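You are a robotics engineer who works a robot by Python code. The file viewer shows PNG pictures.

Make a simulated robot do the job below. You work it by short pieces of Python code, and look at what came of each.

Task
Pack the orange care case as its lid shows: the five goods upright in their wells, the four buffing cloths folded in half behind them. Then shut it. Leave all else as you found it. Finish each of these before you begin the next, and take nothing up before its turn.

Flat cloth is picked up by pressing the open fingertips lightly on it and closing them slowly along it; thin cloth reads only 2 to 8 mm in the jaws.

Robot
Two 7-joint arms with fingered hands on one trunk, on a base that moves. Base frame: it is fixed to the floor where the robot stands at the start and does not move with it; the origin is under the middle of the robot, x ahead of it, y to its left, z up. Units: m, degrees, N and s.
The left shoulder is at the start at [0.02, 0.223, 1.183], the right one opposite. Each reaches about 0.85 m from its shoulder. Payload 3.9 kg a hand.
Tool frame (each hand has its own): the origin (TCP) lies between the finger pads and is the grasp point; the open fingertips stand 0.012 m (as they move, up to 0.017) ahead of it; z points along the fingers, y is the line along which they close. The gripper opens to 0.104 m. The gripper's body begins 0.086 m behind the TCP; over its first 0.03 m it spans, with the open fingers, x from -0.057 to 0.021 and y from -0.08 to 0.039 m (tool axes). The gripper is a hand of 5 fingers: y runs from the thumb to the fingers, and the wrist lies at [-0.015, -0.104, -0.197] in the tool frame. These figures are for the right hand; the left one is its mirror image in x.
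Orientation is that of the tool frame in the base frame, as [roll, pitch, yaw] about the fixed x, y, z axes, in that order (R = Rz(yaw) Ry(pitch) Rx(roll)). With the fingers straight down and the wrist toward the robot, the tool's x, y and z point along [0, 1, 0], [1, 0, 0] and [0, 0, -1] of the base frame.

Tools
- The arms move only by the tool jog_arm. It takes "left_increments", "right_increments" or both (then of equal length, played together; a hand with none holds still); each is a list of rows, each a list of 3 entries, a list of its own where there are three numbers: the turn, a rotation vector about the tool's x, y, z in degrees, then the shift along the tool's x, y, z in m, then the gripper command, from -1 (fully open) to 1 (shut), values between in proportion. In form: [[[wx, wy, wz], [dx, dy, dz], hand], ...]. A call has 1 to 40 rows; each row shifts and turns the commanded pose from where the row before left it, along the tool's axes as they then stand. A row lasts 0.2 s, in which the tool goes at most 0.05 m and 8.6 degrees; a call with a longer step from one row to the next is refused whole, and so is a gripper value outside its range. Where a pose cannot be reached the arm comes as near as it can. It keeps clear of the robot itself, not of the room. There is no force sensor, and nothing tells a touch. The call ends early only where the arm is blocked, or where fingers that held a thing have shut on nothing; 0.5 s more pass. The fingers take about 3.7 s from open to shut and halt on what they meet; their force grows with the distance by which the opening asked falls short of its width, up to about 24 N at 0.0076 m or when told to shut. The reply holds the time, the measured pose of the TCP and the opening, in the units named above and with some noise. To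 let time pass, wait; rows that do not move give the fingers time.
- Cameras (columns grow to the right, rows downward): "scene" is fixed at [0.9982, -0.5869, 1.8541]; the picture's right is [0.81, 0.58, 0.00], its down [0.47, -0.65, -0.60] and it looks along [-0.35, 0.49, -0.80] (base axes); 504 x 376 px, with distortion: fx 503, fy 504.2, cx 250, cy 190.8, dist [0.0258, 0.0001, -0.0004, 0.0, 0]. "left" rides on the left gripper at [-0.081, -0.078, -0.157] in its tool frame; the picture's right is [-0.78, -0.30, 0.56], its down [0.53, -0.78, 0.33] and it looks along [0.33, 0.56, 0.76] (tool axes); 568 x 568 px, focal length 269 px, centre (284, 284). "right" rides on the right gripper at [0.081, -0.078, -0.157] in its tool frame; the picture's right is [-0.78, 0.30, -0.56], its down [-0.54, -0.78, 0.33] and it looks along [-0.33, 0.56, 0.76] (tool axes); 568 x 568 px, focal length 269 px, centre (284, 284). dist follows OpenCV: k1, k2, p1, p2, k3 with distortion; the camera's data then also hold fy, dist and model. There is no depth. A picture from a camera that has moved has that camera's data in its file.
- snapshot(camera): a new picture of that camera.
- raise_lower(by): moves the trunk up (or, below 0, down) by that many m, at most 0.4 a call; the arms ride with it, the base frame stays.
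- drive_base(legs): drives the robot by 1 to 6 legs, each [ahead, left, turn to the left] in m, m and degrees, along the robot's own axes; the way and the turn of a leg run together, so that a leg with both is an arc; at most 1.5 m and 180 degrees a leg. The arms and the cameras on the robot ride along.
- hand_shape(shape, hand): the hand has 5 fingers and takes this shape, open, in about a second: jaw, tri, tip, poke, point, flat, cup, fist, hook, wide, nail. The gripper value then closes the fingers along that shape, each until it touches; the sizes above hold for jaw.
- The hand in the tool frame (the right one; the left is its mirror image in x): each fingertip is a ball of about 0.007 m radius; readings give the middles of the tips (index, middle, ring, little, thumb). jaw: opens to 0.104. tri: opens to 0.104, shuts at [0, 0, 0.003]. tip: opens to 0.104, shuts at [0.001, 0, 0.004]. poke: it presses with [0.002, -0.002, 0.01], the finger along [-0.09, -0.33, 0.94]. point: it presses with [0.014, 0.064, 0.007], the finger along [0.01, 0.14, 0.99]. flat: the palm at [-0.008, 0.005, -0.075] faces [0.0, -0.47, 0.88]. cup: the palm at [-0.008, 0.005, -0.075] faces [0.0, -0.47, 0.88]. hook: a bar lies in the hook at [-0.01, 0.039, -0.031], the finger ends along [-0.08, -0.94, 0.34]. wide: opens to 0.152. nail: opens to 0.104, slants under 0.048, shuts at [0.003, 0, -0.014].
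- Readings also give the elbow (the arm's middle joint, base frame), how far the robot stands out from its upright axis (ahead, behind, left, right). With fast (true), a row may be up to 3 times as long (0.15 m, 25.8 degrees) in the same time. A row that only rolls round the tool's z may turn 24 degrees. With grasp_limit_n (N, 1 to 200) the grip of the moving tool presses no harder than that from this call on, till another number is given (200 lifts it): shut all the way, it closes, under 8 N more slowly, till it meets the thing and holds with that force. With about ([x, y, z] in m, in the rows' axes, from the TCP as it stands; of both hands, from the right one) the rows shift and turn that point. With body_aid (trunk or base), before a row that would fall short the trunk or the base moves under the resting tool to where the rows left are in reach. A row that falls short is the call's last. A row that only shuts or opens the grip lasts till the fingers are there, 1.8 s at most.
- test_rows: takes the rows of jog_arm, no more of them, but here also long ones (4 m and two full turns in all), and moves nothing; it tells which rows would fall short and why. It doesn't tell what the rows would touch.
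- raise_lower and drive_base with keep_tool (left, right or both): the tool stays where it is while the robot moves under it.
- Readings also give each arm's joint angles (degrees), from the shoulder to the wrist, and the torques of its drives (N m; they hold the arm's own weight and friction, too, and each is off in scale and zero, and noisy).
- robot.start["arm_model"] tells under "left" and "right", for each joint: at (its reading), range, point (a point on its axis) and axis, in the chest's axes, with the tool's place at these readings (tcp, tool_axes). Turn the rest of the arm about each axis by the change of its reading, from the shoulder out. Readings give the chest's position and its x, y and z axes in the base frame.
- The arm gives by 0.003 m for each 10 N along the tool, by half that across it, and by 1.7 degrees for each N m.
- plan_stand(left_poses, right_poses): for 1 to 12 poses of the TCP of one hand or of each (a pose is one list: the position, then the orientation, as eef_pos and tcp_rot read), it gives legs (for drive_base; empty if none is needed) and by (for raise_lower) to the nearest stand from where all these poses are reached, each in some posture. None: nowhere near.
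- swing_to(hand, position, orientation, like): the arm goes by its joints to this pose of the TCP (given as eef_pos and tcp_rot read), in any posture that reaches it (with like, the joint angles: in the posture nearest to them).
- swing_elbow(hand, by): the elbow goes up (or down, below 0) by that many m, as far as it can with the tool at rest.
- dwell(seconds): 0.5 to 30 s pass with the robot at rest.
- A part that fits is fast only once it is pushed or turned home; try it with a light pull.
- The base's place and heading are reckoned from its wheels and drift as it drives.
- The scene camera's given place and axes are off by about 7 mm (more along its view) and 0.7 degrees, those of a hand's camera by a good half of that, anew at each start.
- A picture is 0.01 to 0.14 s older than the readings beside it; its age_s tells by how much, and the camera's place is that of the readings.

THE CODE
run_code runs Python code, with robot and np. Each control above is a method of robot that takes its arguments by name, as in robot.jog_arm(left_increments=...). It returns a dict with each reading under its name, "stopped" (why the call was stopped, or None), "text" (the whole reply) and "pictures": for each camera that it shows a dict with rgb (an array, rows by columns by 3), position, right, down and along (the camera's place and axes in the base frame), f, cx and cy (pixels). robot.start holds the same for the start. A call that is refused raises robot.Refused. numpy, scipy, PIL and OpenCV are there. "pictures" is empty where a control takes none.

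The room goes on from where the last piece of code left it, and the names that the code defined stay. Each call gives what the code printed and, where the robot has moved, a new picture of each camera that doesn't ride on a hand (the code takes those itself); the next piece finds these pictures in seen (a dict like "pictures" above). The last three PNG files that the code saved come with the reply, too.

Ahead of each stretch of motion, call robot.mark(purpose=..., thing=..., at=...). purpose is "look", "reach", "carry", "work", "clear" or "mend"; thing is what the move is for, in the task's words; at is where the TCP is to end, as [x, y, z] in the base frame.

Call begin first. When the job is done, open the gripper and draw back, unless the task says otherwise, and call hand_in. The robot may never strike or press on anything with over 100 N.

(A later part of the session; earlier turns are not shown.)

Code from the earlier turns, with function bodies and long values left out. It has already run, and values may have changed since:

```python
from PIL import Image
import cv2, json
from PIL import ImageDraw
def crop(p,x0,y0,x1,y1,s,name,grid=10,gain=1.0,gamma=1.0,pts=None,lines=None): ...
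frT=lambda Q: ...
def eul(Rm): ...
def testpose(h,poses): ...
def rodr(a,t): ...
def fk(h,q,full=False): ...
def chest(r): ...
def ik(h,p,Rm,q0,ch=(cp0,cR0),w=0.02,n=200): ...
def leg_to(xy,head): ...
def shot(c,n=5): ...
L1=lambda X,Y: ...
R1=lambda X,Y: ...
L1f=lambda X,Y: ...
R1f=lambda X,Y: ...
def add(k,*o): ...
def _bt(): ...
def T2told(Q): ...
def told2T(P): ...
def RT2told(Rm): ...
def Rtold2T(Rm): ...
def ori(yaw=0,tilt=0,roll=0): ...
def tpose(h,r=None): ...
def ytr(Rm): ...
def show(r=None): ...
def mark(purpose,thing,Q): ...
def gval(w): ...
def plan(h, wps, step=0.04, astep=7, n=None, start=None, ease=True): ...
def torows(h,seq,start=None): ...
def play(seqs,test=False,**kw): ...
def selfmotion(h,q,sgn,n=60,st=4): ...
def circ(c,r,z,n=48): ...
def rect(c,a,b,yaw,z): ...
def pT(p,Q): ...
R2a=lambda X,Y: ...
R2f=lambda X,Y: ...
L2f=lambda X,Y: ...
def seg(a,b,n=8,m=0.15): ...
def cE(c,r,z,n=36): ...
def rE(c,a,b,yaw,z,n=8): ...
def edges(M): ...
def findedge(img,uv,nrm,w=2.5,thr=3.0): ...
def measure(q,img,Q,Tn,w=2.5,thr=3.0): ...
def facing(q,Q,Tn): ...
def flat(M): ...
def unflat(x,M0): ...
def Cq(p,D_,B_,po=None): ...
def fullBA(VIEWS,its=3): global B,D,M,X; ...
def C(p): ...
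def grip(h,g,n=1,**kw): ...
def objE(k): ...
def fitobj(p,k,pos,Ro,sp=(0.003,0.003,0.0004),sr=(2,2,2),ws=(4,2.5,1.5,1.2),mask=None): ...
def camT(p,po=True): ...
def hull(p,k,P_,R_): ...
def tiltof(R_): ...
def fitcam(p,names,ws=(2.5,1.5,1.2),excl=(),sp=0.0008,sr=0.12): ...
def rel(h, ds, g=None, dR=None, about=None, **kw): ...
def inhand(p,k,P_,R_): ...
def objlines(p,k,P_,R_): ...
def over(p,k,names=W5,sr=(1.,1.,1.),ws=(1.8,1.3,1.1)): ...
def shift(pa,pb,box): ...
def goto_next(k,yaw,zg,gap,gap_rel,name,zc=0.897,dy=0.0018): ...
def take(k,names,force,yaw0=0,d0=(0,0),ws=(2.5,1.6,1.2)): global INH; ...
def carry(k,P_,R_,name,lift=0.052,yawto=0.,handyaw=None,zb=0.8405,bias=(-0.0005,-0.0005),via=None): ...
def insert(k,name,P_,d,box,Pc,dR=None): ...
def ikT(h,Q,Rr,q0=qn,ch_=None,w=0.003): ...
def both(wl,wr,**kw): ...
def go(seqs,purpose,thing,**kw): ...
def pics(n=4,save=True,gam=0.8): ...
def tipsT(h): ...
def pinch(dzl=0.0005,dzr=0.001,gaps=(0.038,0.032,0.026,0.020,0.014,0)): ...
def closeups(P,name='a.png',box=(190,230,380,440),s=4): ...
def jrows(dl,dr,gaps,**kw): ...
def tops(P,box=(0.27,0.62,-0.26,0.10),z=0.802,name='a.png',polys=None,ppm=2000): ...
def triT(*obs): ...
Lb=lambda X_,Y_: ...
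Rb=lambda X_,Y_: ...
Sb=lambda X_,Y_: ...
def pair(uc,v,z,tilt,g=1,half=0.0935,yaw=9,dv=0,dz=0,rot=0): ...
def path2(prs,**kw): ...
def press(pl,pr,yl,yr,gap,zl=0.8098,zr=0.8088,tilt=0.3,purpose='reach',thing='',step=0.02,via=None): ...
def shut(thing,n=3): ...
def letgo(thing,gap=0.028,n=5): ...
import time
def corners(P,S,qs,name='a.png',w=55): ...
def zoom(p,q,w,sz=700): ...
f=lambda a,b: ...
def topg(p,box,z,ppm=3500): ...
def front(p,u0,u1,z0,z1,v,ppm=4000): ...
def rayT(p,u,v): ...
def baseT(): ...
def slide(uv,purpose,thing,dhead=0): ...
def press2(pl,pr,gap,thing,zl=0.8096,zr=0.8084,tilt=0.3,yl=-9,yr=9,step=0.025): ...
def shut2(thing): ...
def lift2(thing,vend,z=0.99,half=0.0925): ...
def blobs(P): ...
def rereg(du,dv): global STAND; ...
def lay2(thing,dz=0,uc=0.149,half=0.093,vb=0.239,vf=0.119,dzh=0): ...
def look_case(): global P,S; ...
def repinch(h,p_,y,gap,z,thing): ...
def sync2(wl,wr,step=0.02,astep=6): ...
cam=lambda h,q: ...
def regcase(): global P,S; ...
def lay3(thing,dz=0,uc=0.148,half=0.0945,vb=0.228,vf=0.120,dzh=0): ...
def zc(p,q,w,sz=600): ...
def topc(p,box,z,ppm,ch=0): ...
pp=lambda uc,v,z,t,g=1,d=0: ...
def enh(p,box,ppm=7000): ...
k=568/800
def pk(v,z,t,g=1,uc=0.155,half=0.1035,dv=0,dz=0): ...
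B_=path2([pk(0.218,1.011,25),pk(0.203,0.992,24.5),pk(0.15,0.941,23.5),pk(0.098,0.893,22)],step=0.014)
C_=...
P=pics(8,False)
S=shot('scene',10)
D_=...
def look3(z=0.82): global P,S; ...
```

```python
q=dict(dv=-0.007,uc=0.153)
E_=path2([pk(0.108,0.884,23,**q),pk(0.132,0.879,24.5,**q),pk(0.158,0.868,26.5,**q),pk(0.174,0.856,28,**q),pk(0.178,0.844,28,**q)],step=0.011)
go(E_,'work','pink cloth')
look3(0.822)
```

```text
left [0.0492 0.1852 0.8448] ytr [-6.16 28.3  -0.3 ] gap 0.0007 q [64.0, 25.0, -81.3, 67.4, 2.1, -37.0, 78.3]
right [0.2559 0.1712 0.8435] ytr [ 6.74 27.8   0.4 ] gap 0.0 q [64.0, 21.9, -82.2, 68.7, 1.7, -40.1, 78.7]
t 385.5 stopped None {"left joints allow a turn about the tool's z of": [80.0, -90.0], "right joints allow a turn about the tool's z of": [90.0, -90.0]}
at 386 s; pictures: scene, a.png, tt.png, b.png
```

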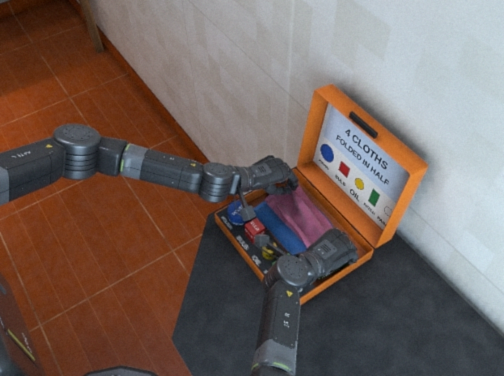

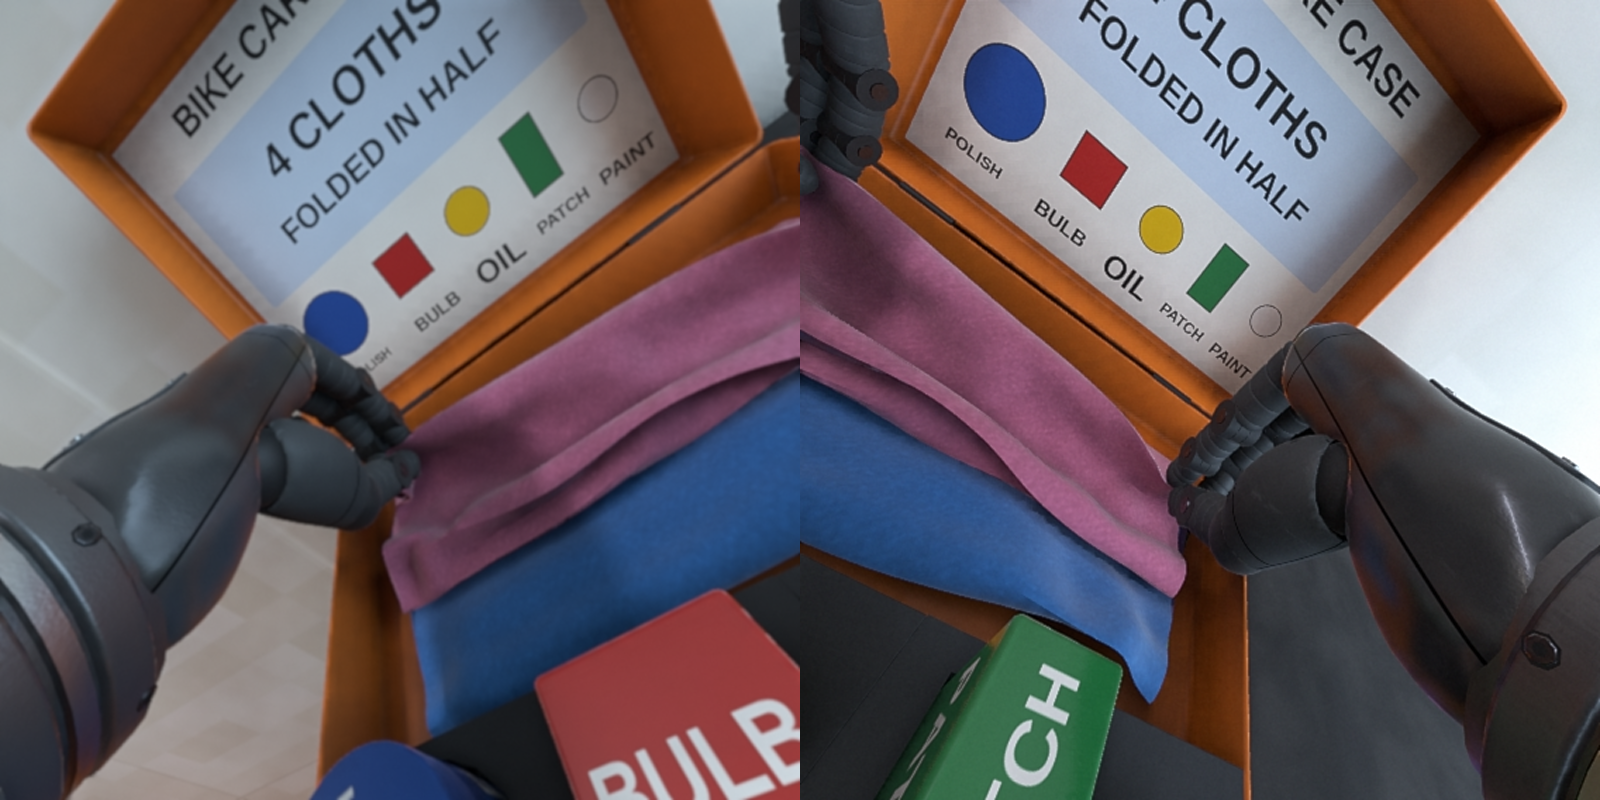

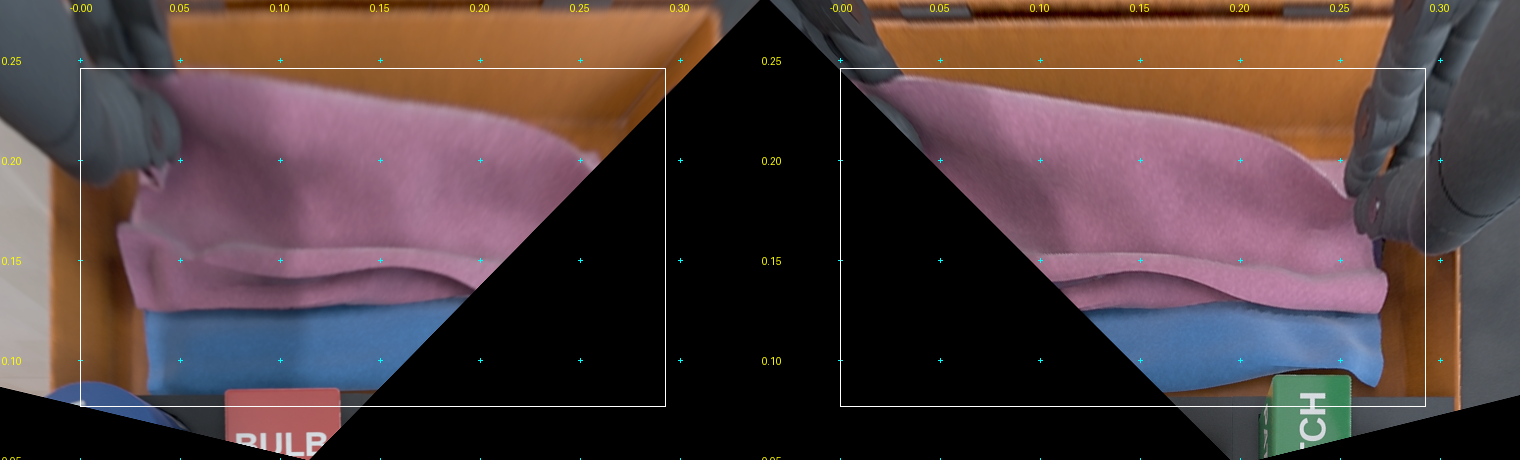

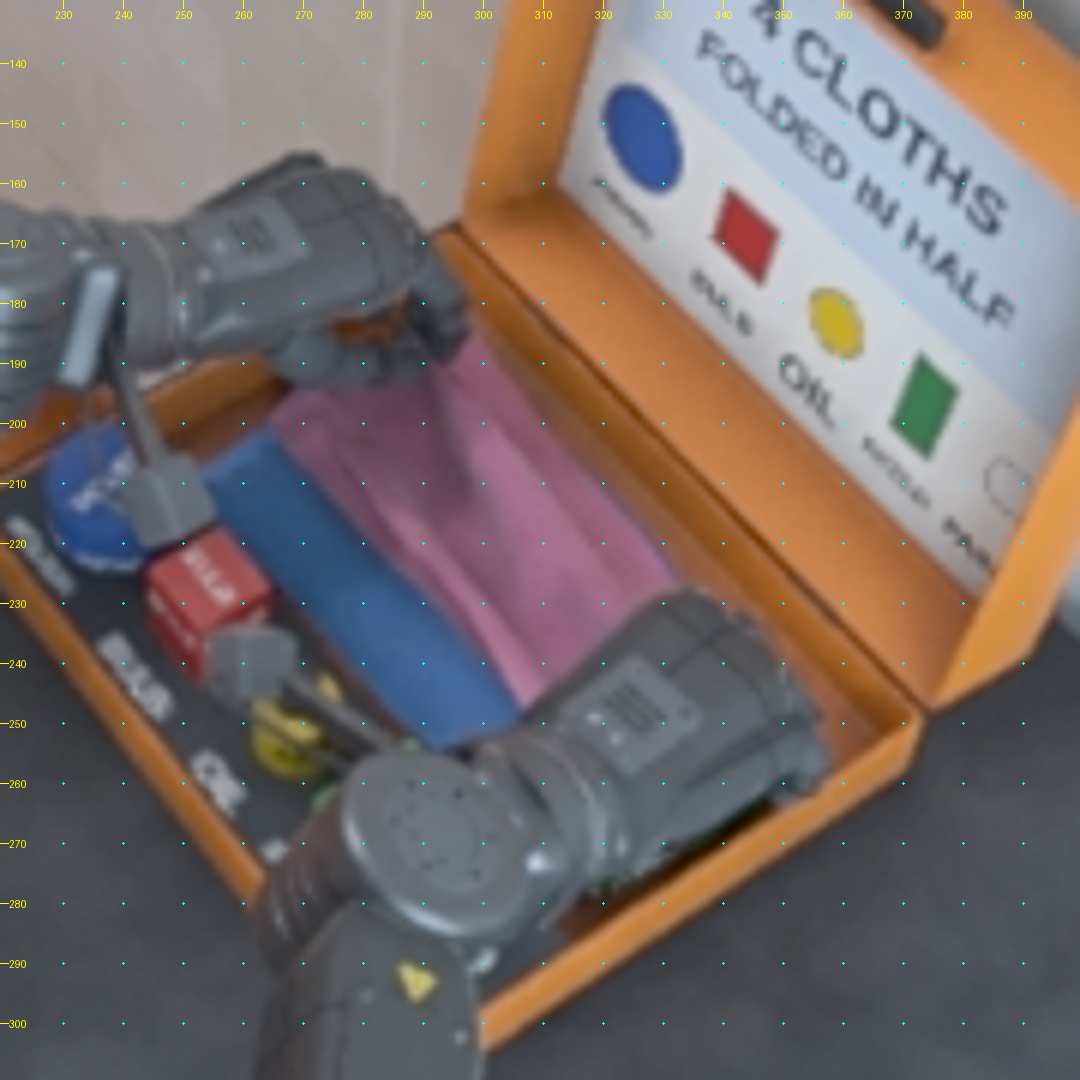

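```python
S=shot('scene',40)
a=cv2.resize(S['rgb'][170:270,255:365].astype(np.float32),None,fx=10,fy=10,interpolation=cv2.INTER_CUBIC)
gq=a.mean(2); m=(a[...,0]-a[...,1]>25)&(a[...,2]>a[...,1])
lo,hi=np.percentile(gq[m],[2,99]); im=Image.fromarray((255*np.clip((gq-lo)/(hi-lo),0,1)).astype(np.uint8)).convert('RGB'); d=ImageDraw.Draw(im)
for v,z,c in ((0.20,0.835,'red'),(0.22,0.82,'cyan'),(0.18,0.82,'yellow')):
    for u in (0.06,0.10,0.14,0.18):
        x,y=(pT(S,np.array([u,v,z]))+0.5-[255,170])*10; d.ellipse([x-3,y-3,x+3,y+3],fill=c)
im.save('b.png')
P=pics(20,False)
crop(P['right'],130,250,330,450,5,'r.png',grid=0,gamma=0.7); crop(P['left'],240,250,440,450,5,'l.png',grid=0,gamma=0.7)
```

```text
at 386 s; pictures: b.png, r.png, l.png
```

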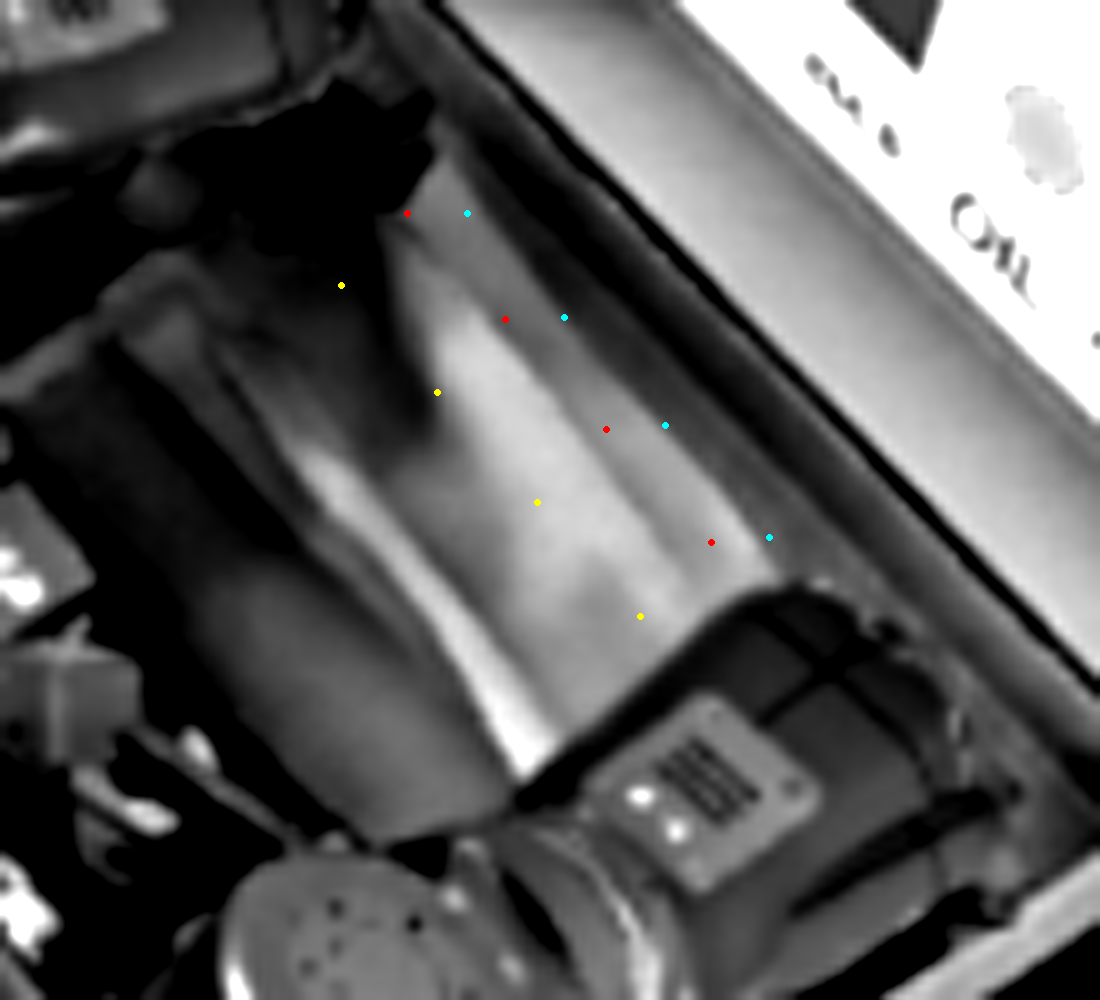

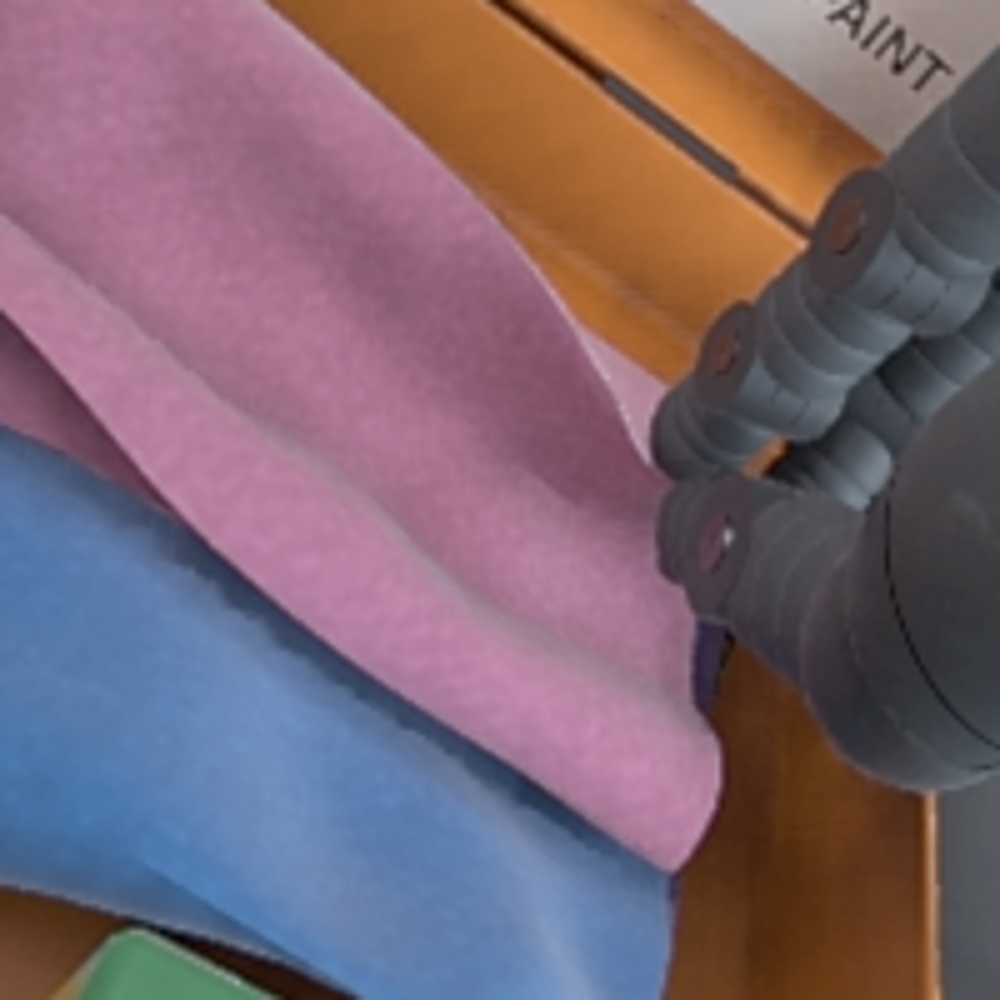

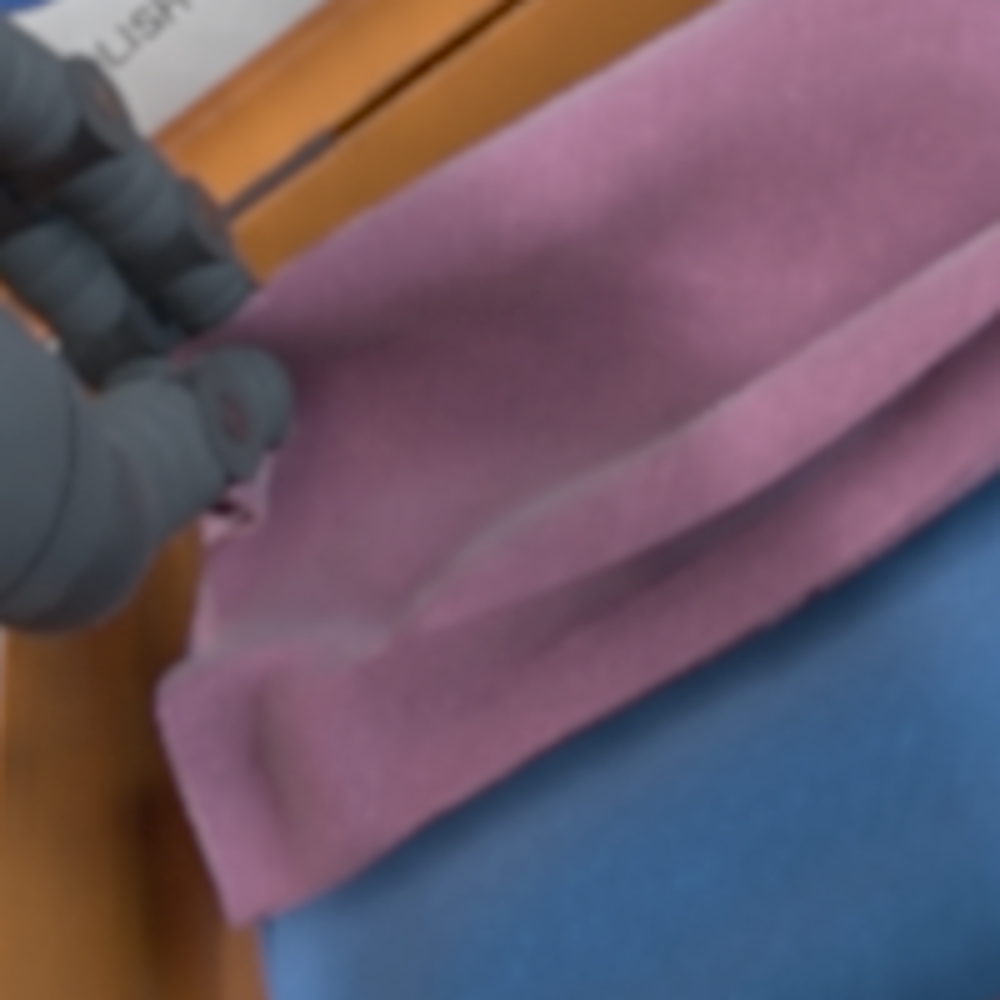

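```python
UC=0.468
F_=[pk(0.15,0.885,25,dv=-0.004,uc=0.154),pk(0.165,0.96,25,uc=0.155),pk(0.19,1.03,25,uc=0.158),pk(0.165,1.075,25,uc=0.21),pk(0.12,1.075,24,uc=0.35),pk(0.085,1.045,22,uc=0.45),pk(0.078,1.012,21,uc=UC)]
G_=[pk(0.076,0.992,20,uc=UC),pk(0.05,0.962,19,uc=UC),pk(-0.01,0.905,16,uc=UC),pk(-0.07,0.852,13,uc=UC)]
H_=[pk(-0.04,0.862,13,uc=UC),pk(0.0,0.856,14,uc=UC),pk(0.01,0.848,14,uc=UC),pk(-0.04,0.83,0.5,uc=UC),pk(-0.04,0.808,0.5,uc=UC)]
sq=path2(F_+G_+H_,step=0.04); print(len(sq['left'])); print(play(sq,test=True))
sqF=path2(F_,step=0.024); print(len(sqF['left']))
```

```text
28
every row is in reach
left fingertips at the last pose, as now bent (base frame): [[0.83, -0.236, 0.804], [0.812, -0.238, 0.802], [0.795, -0.231, 0.807], [0.783, -0.221, 0.819], [0.823, -0.247, 0.807]]
right fingertips at the last pose, as now bent (base frame): [[1.009, -0.314, 0.807], [1.025, -0.319, 0.808], [1.042, -0.318, 0.809], [1.058, -0.32, 0.822], [1.013, -0.324, 0.807]]
27
at 386 s; pictures: scene
```

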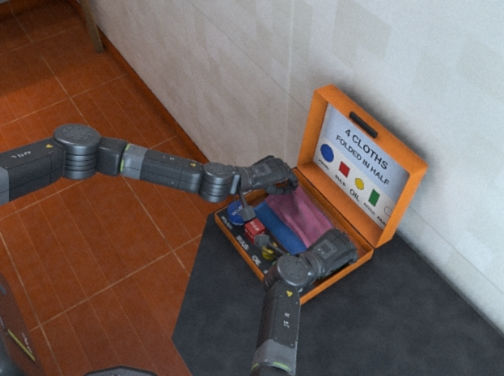

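```python
UC=0.475
F1=path2([pk(0.15,0.885,25,dv=-0.004,uc=0.154),pk(0.162,0.96,25,uc=0.155),pk(0.185,1.03,25,uc=0.158),pk(0.165,1.075,25,uc=0.21),pk(0.125,1.075,24,uc=0.36),pk(0.09,1.05,22,uc=0.46),pk(0.078,1.016,21,uc=UC)],step=0.021)
print(len(F1['left']))
go(F1,'mend','pink cloth')
time.sleep(2.2); P=pics(8,False); S=shot('scene',10)
Image.fromarray(np.hstack([cv2.resize(P[h]['rgb'],(800,800),interpolation=cv2.INTER_CUBIC) for h in ['left','right']])).save('a.png')
tops(P,(0.29,0.66,-0.10,0.16),0.812,'tt.png')
crop(S,220,130,504,376,4,'b.png',grid=0,gamma=0.75)
```

```text
31
left [0.3735 0.0764 1.0147] ytr [-6.86 21.1   0.4 ] gap 0.0007 q [87.4, -14.7, -87.7, 59.9, 28.5, -72.2, 77.3]
right [0.5777 0.0779 1.0172] ytr [ 6.14 20.7  -0.2 ] gap 0.0 q [80.8, 70.6, -78.7, 92.0, 65.3, -35.9, 24.8]
t 393.1 stopped None {"left joints allow a turn about the tool's z of": [90.0, -20.0], "right joints allow a turn about the tool's z of": [180.0, 0.0]}
at 394 s; pictures: scene, a.png, tt.png, b.png
```

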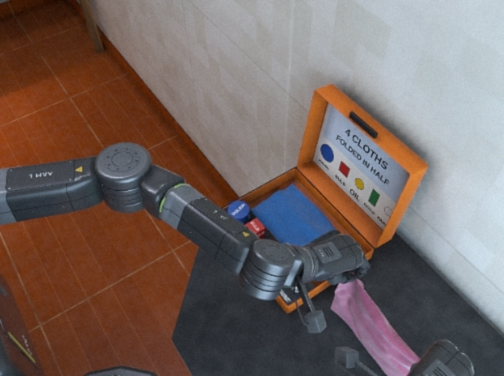

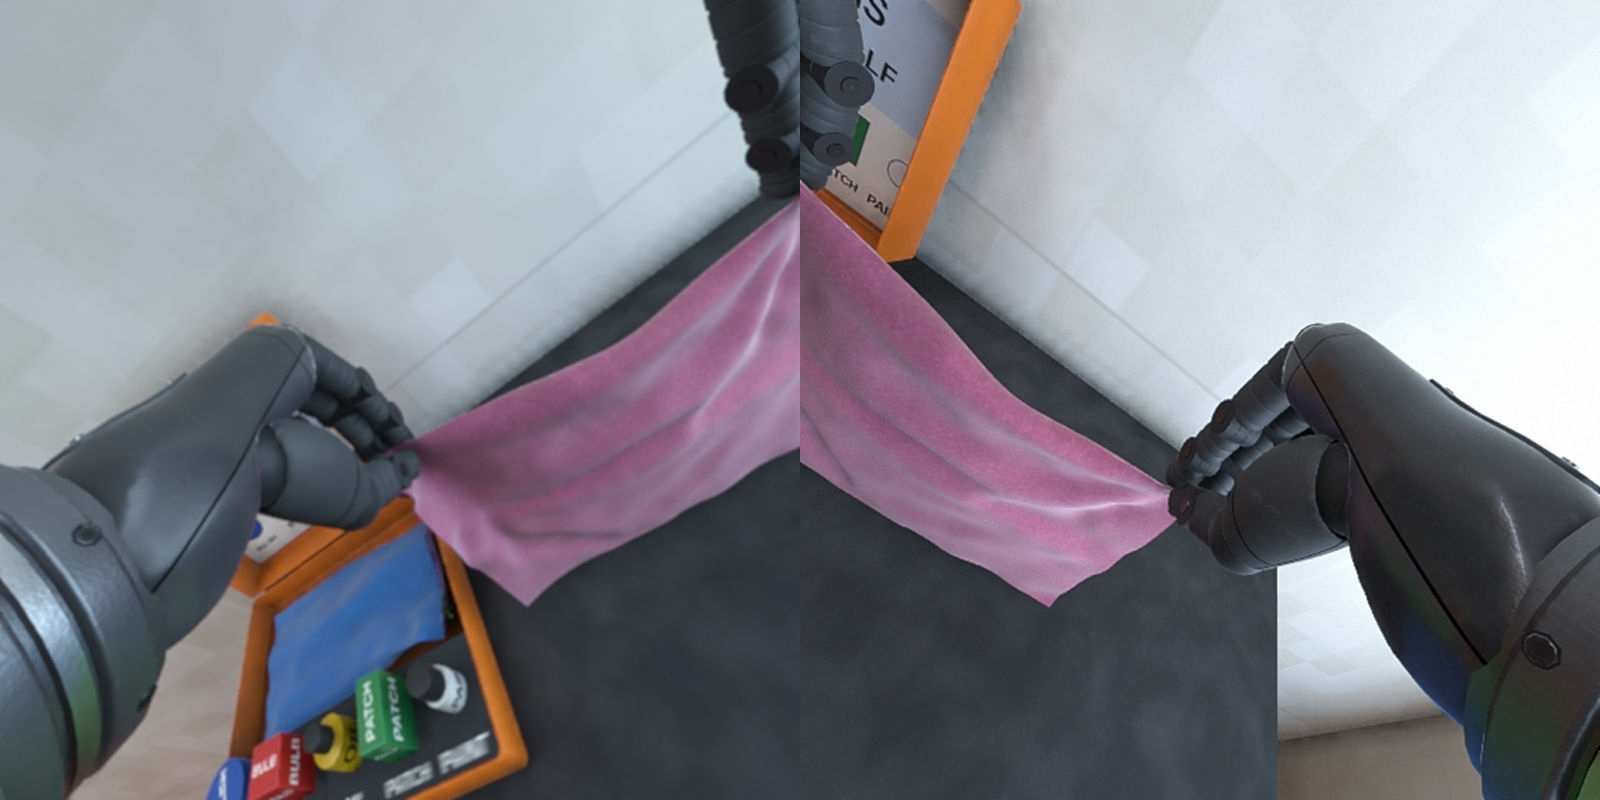

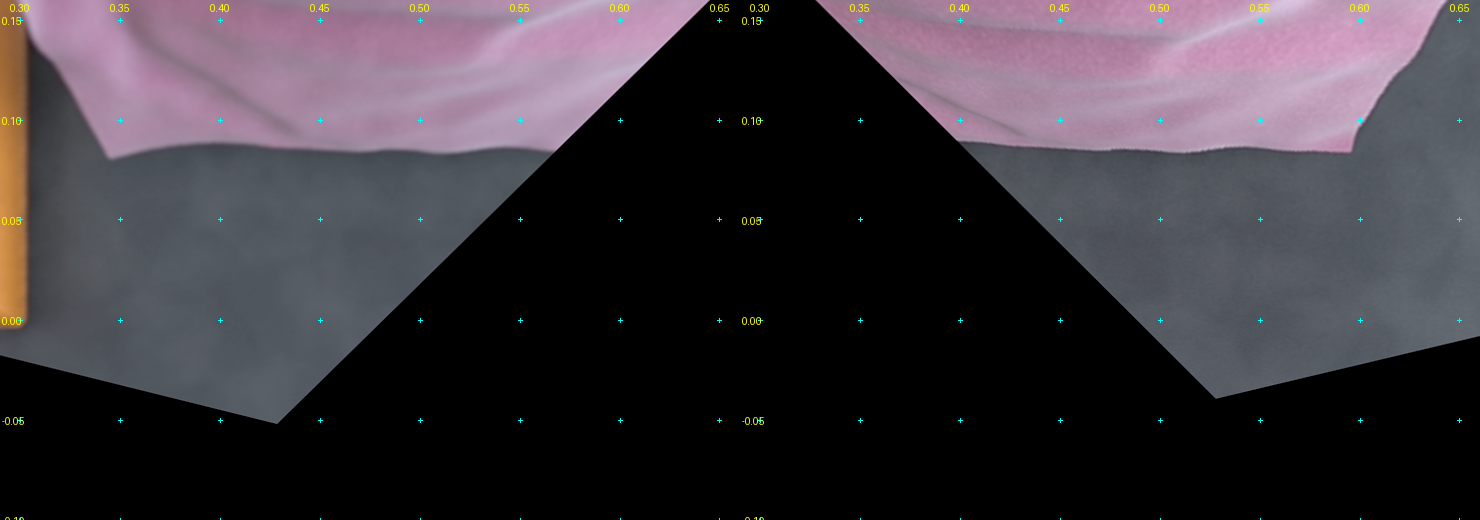

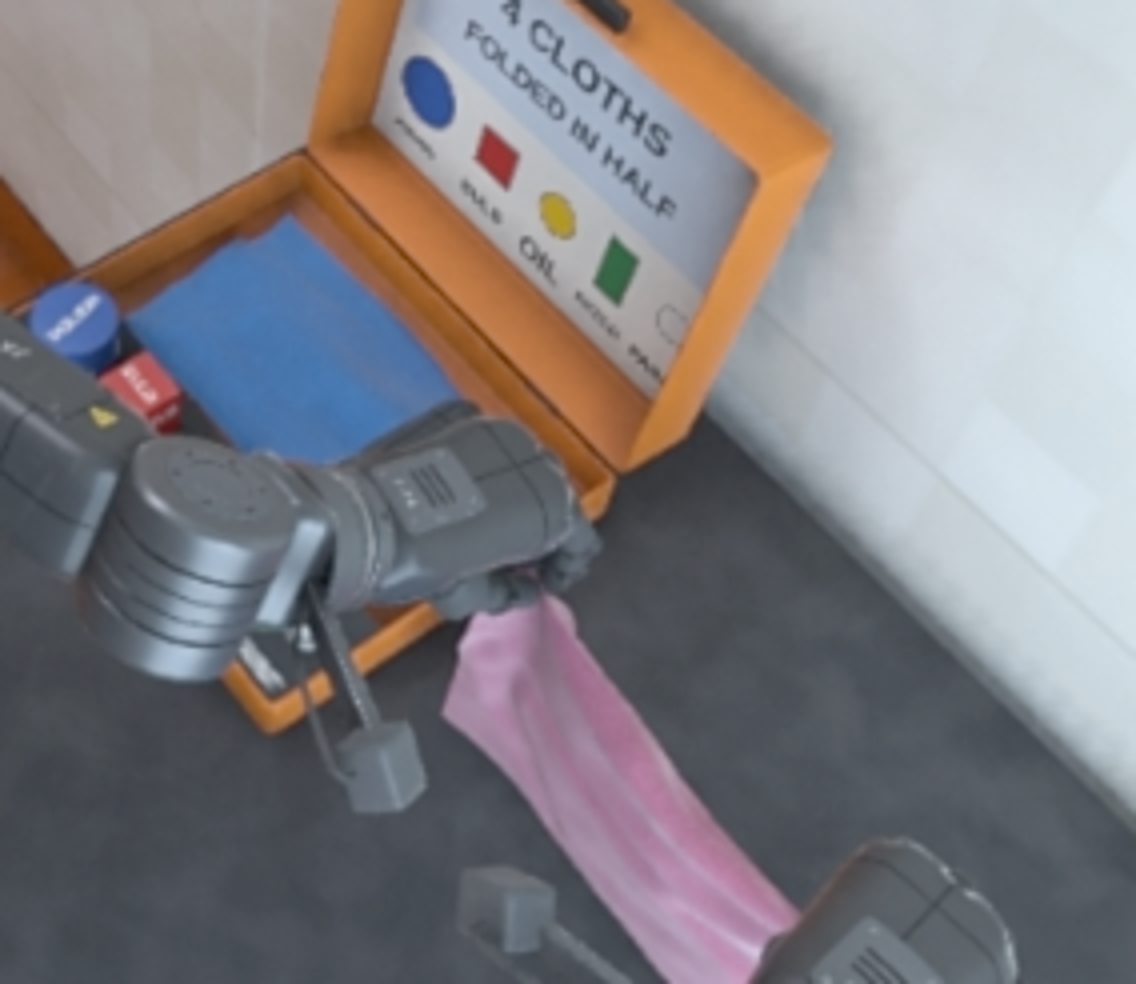

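```python
G_=path2([pk(0.076,0.994,20,uc=UC),pk(0.052,0.964,19,uc=UC),pk(-0.008,0.905,16,uc=UC),pk(-0.062,0.854,13,uc=UC)],step=0.016)
go(G_,'mend','pink cloth')
def look4(z=0.804,box=(0.29,0.66,-0.12,0.14)):
    global P,S
    time.sleep(0.8); P=pics(10,False); S=shot('scene',10)
    Image.fromarray(np.hstack([cv2.resize(P[h]['rgb'],(800,800),interpolation=cv2.INTER_CUBIC) for h in ['left','right']])).save('a.png')
    tops(P,box,z,'tt.png')
    crop(S,240,230,440,376,5,'b.png',grid=0,gamma=0.75)
look4()
```

```text
left [ 0.3709 -0.062   0.855 ] ytr [-6.46 13.    0.  ] gap 0.0007 q [66.6, -12.1, -93.2, 78.2, 15.2, -84.9, 89.4]
right [ 0.5787 -0.0613  0.8537] ytr [ 6.74 13.5   0.1 ] gap 0.0 q [57.6, 83.9, -83.7, 108.6, 32.3, -22.4, 55.4]
t 398.3 stopped None {"left joints allow a turn about the tool's z of": [70.0, -20.0], "right joints allow a turn about the tool's z of": [150.0, 0.0]}
at 398 s; pictures: scene, a.png, tt.png, b.png
```

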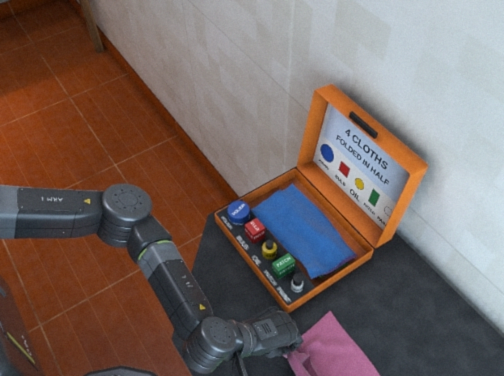

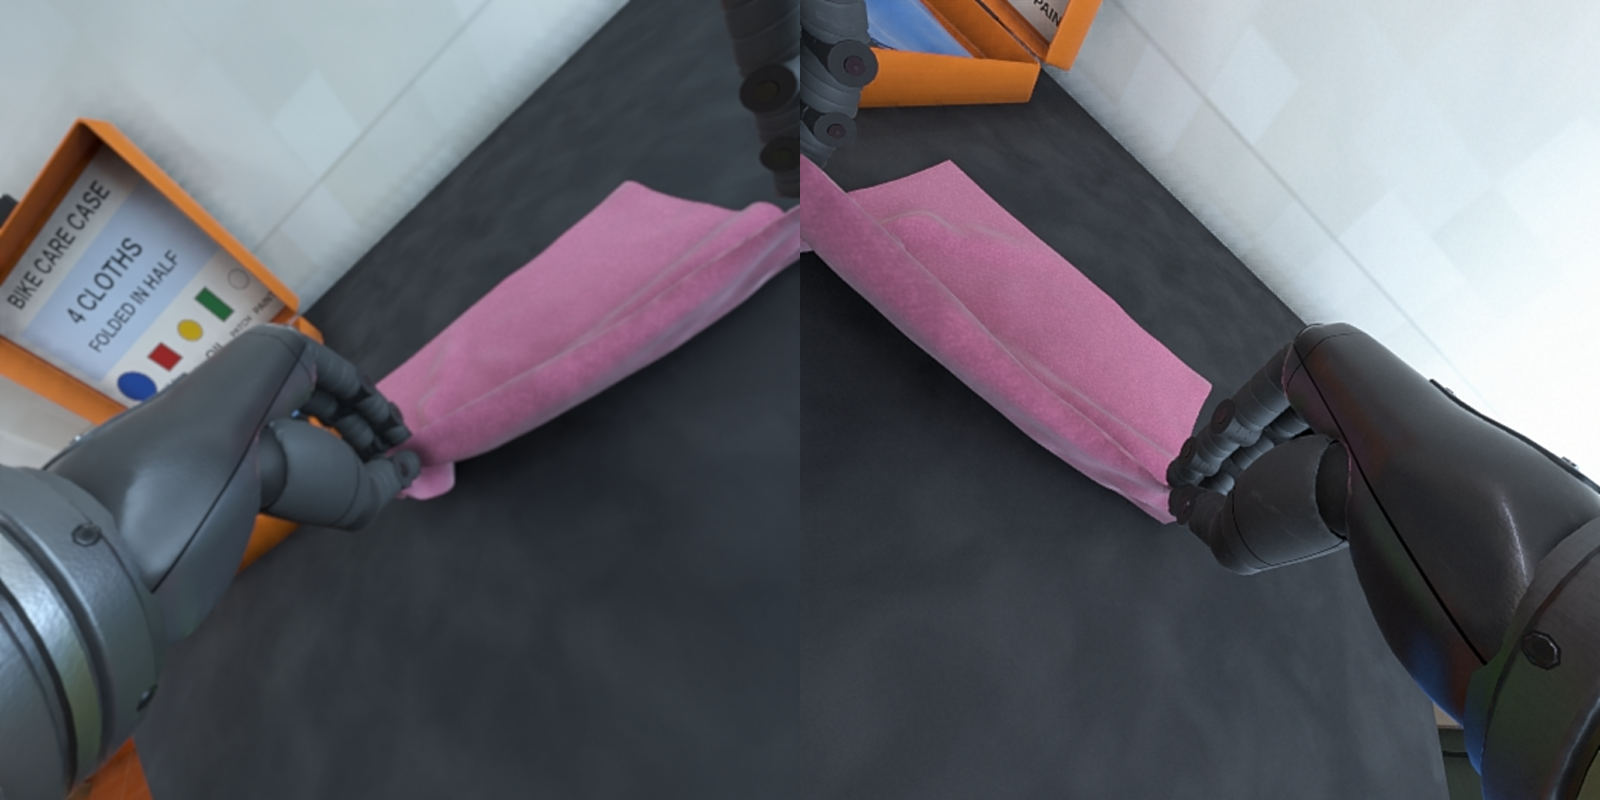

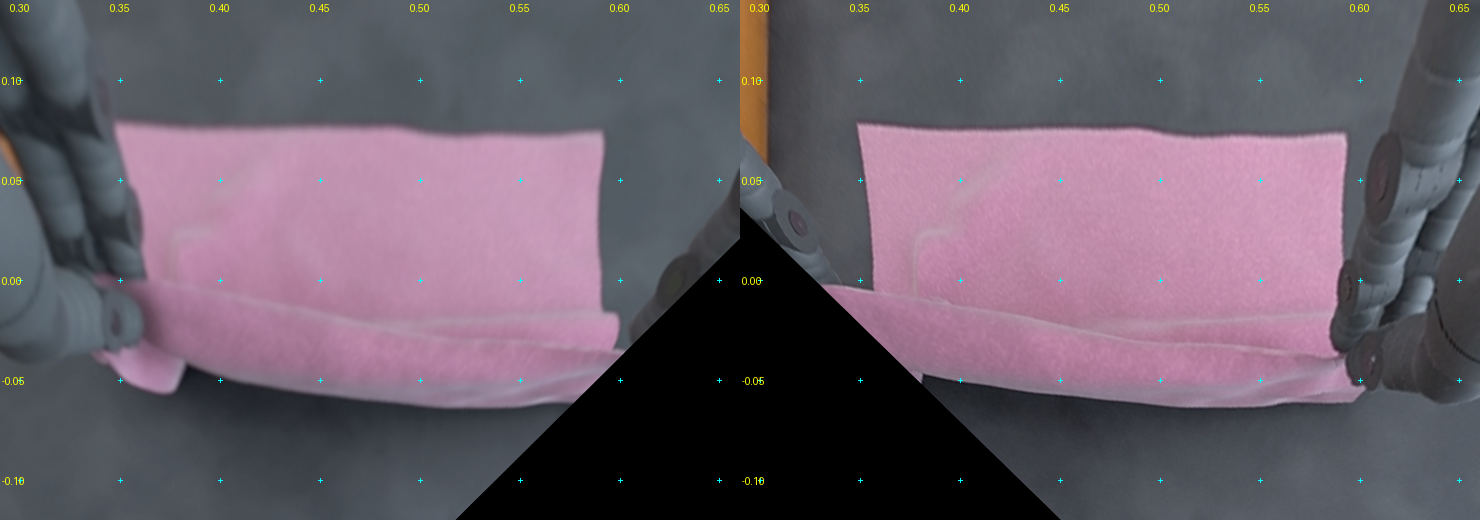

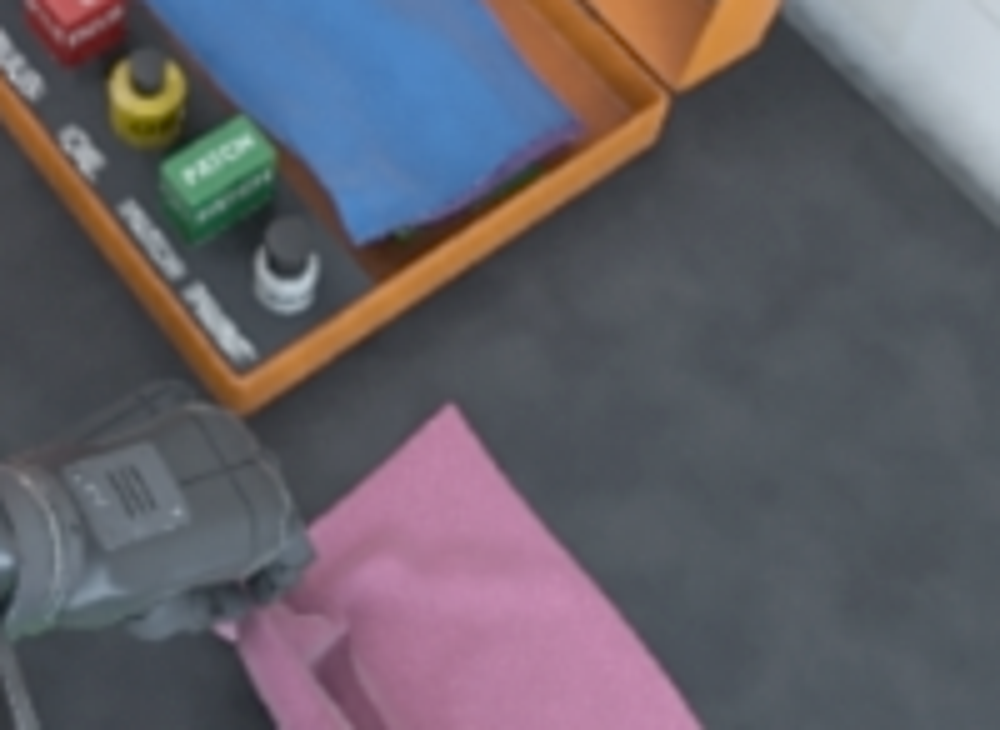

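```python
P=pics(30,False); S=shot('scene',30)
crop(P['left'],440,100,568,228,8,'l.png',grid=10,gamma=0.9); crop(P['right'],0,90,290,380,4,'r.png',grid=0,gamma=0.9)
crop(S,270,320,370,376,12,'b.png',grid=10,gamma=0.8)
```

```text
at 398 s; pictures: l.png, r.png, b.png
```

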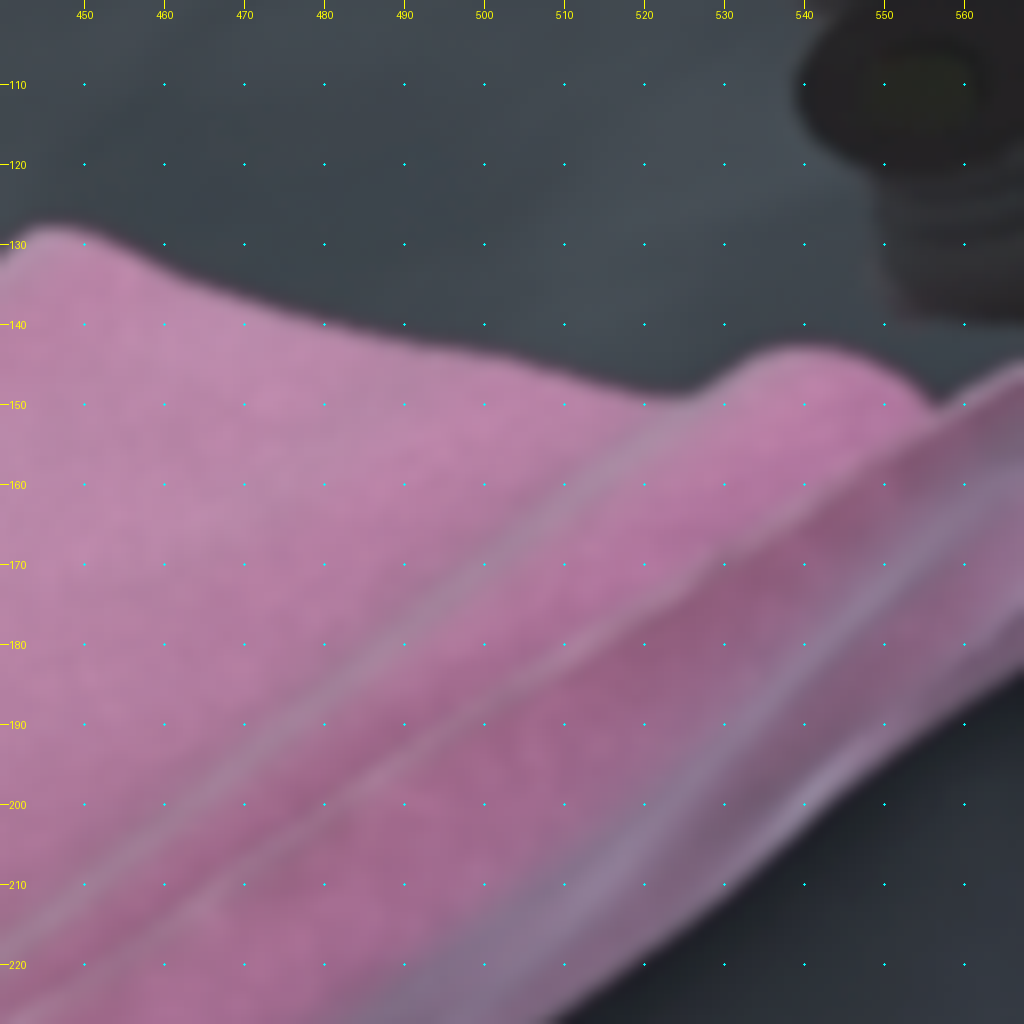

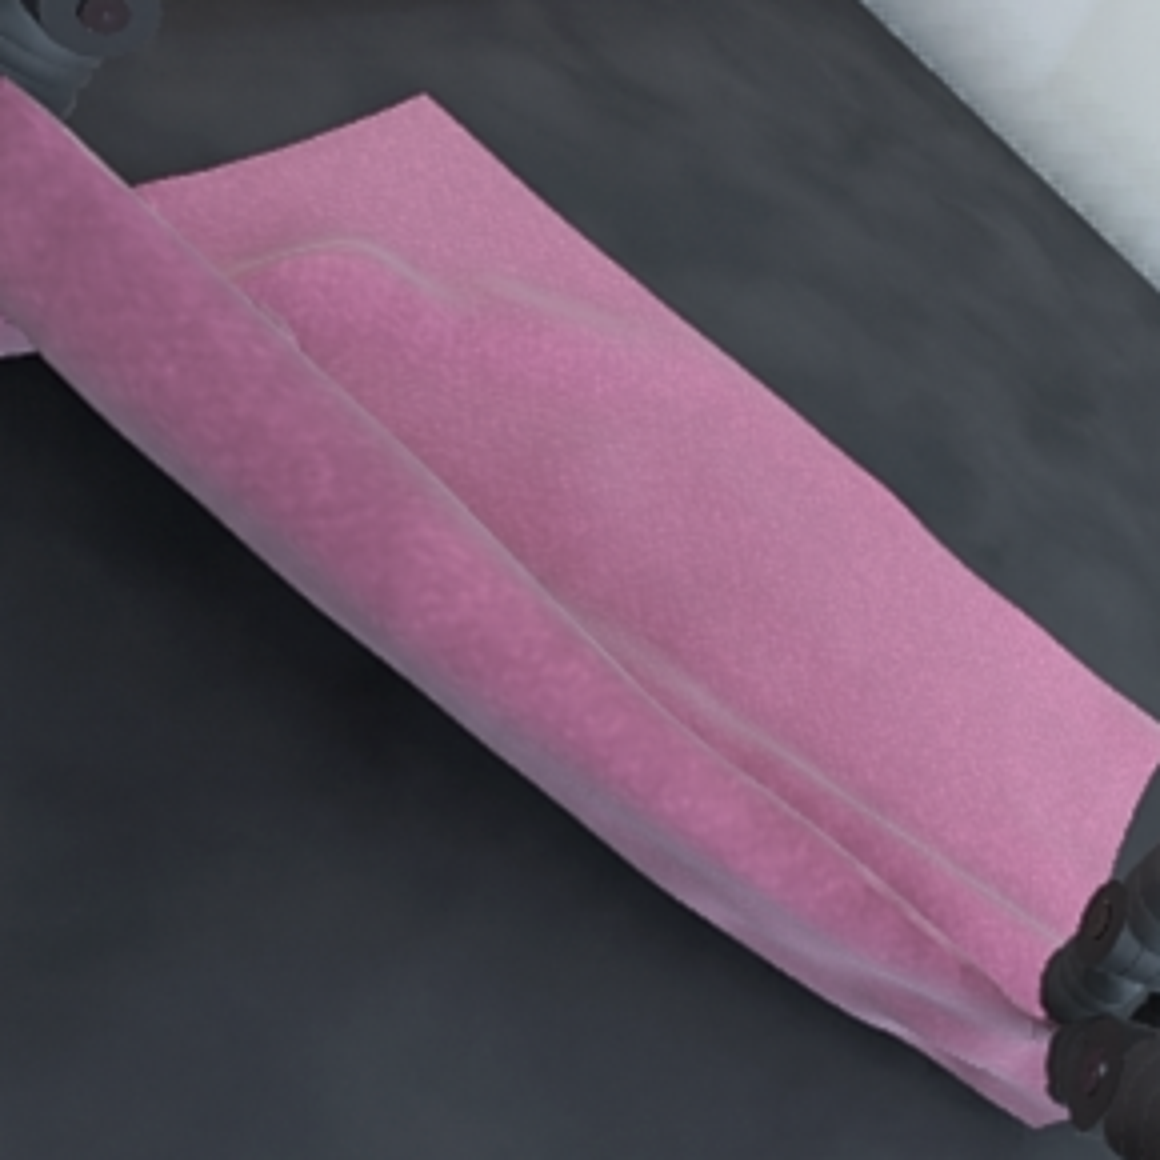

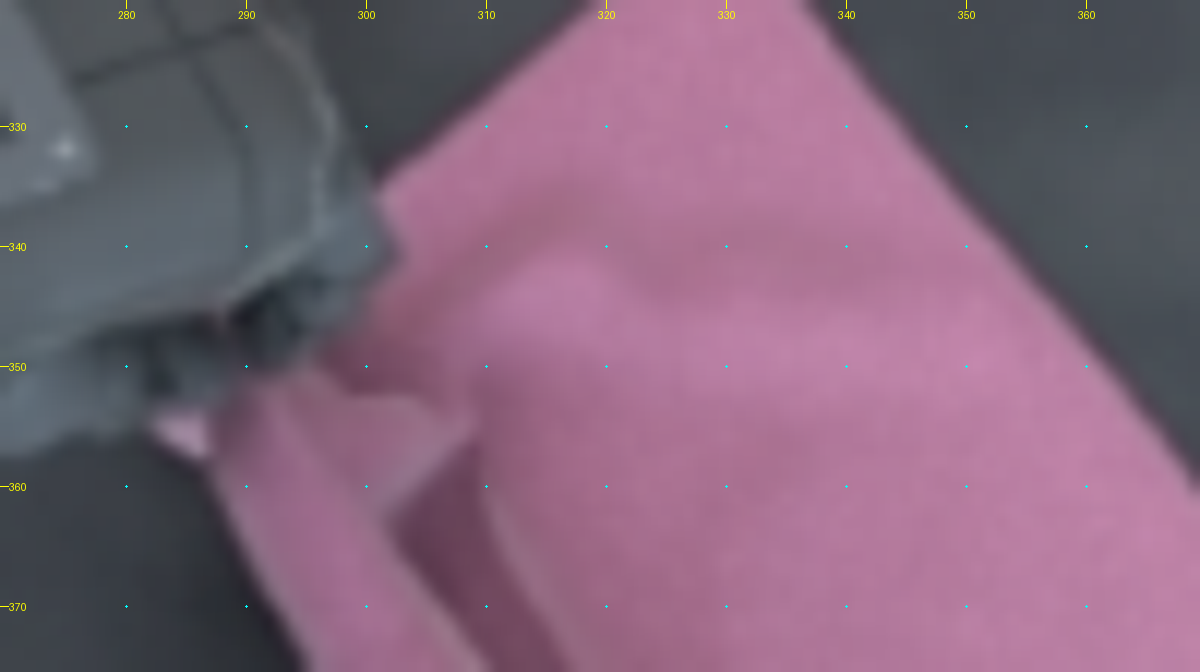

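```python
I_=path2([pk(-0.10,0.846,10,uc=UC-0.003),pk(-0.13,0.830,5,uc=UC-0.006),pk(-0.152,0.819,2,uc=UC-0.008)],step=0.014)
print(play(I_,test=True))
go(I_,'mend','pink cloth')
look4(0.803,(0.29,0.66,-0.20,0.10))
```

```text
every row is in reach
left fingertips at the last pose, as now bent (base frame): [[0.792, -0.34, 0.816], [0.774, -0.342, 0.814], [0.757, -0.335, 0.819], [0.745, -0.326, 0.831], [0.785, -0.351, 0.818]]
right fingertips at the last pose, as now bent (base frame): [[0.971, -0.419, 0.816], [0.988, -0.423, 0.816], [1.004, -0.423, 0.819], [1.02, -0.425, 0.832], [0.976, -0.429, 0.816]]
left [ 0.3632 -0.1525  0.8191] ytr [-6.46  1.7  -0.1 ] gap 0.0007 q [60.4, -11.6, -93.4, 86.6, 20.4, -92.6, 91.5]
right [ 0.5705 -0.1515  0.8183] ytr [ 6.54  2.   -0.1 ] gap 0.0 q [53.1, 89.9, -86.2, 117.9, 36.1, -28.4, 52.8]
t 401.1 stopped None {"left joints allow a turn about the tool's z of": [150.0, -20.0], "right joints allow a turn about the tool's z of": [140.0, 0.0]}
at 401 s; pictures: scene, a.png, tt.png, b.png
```

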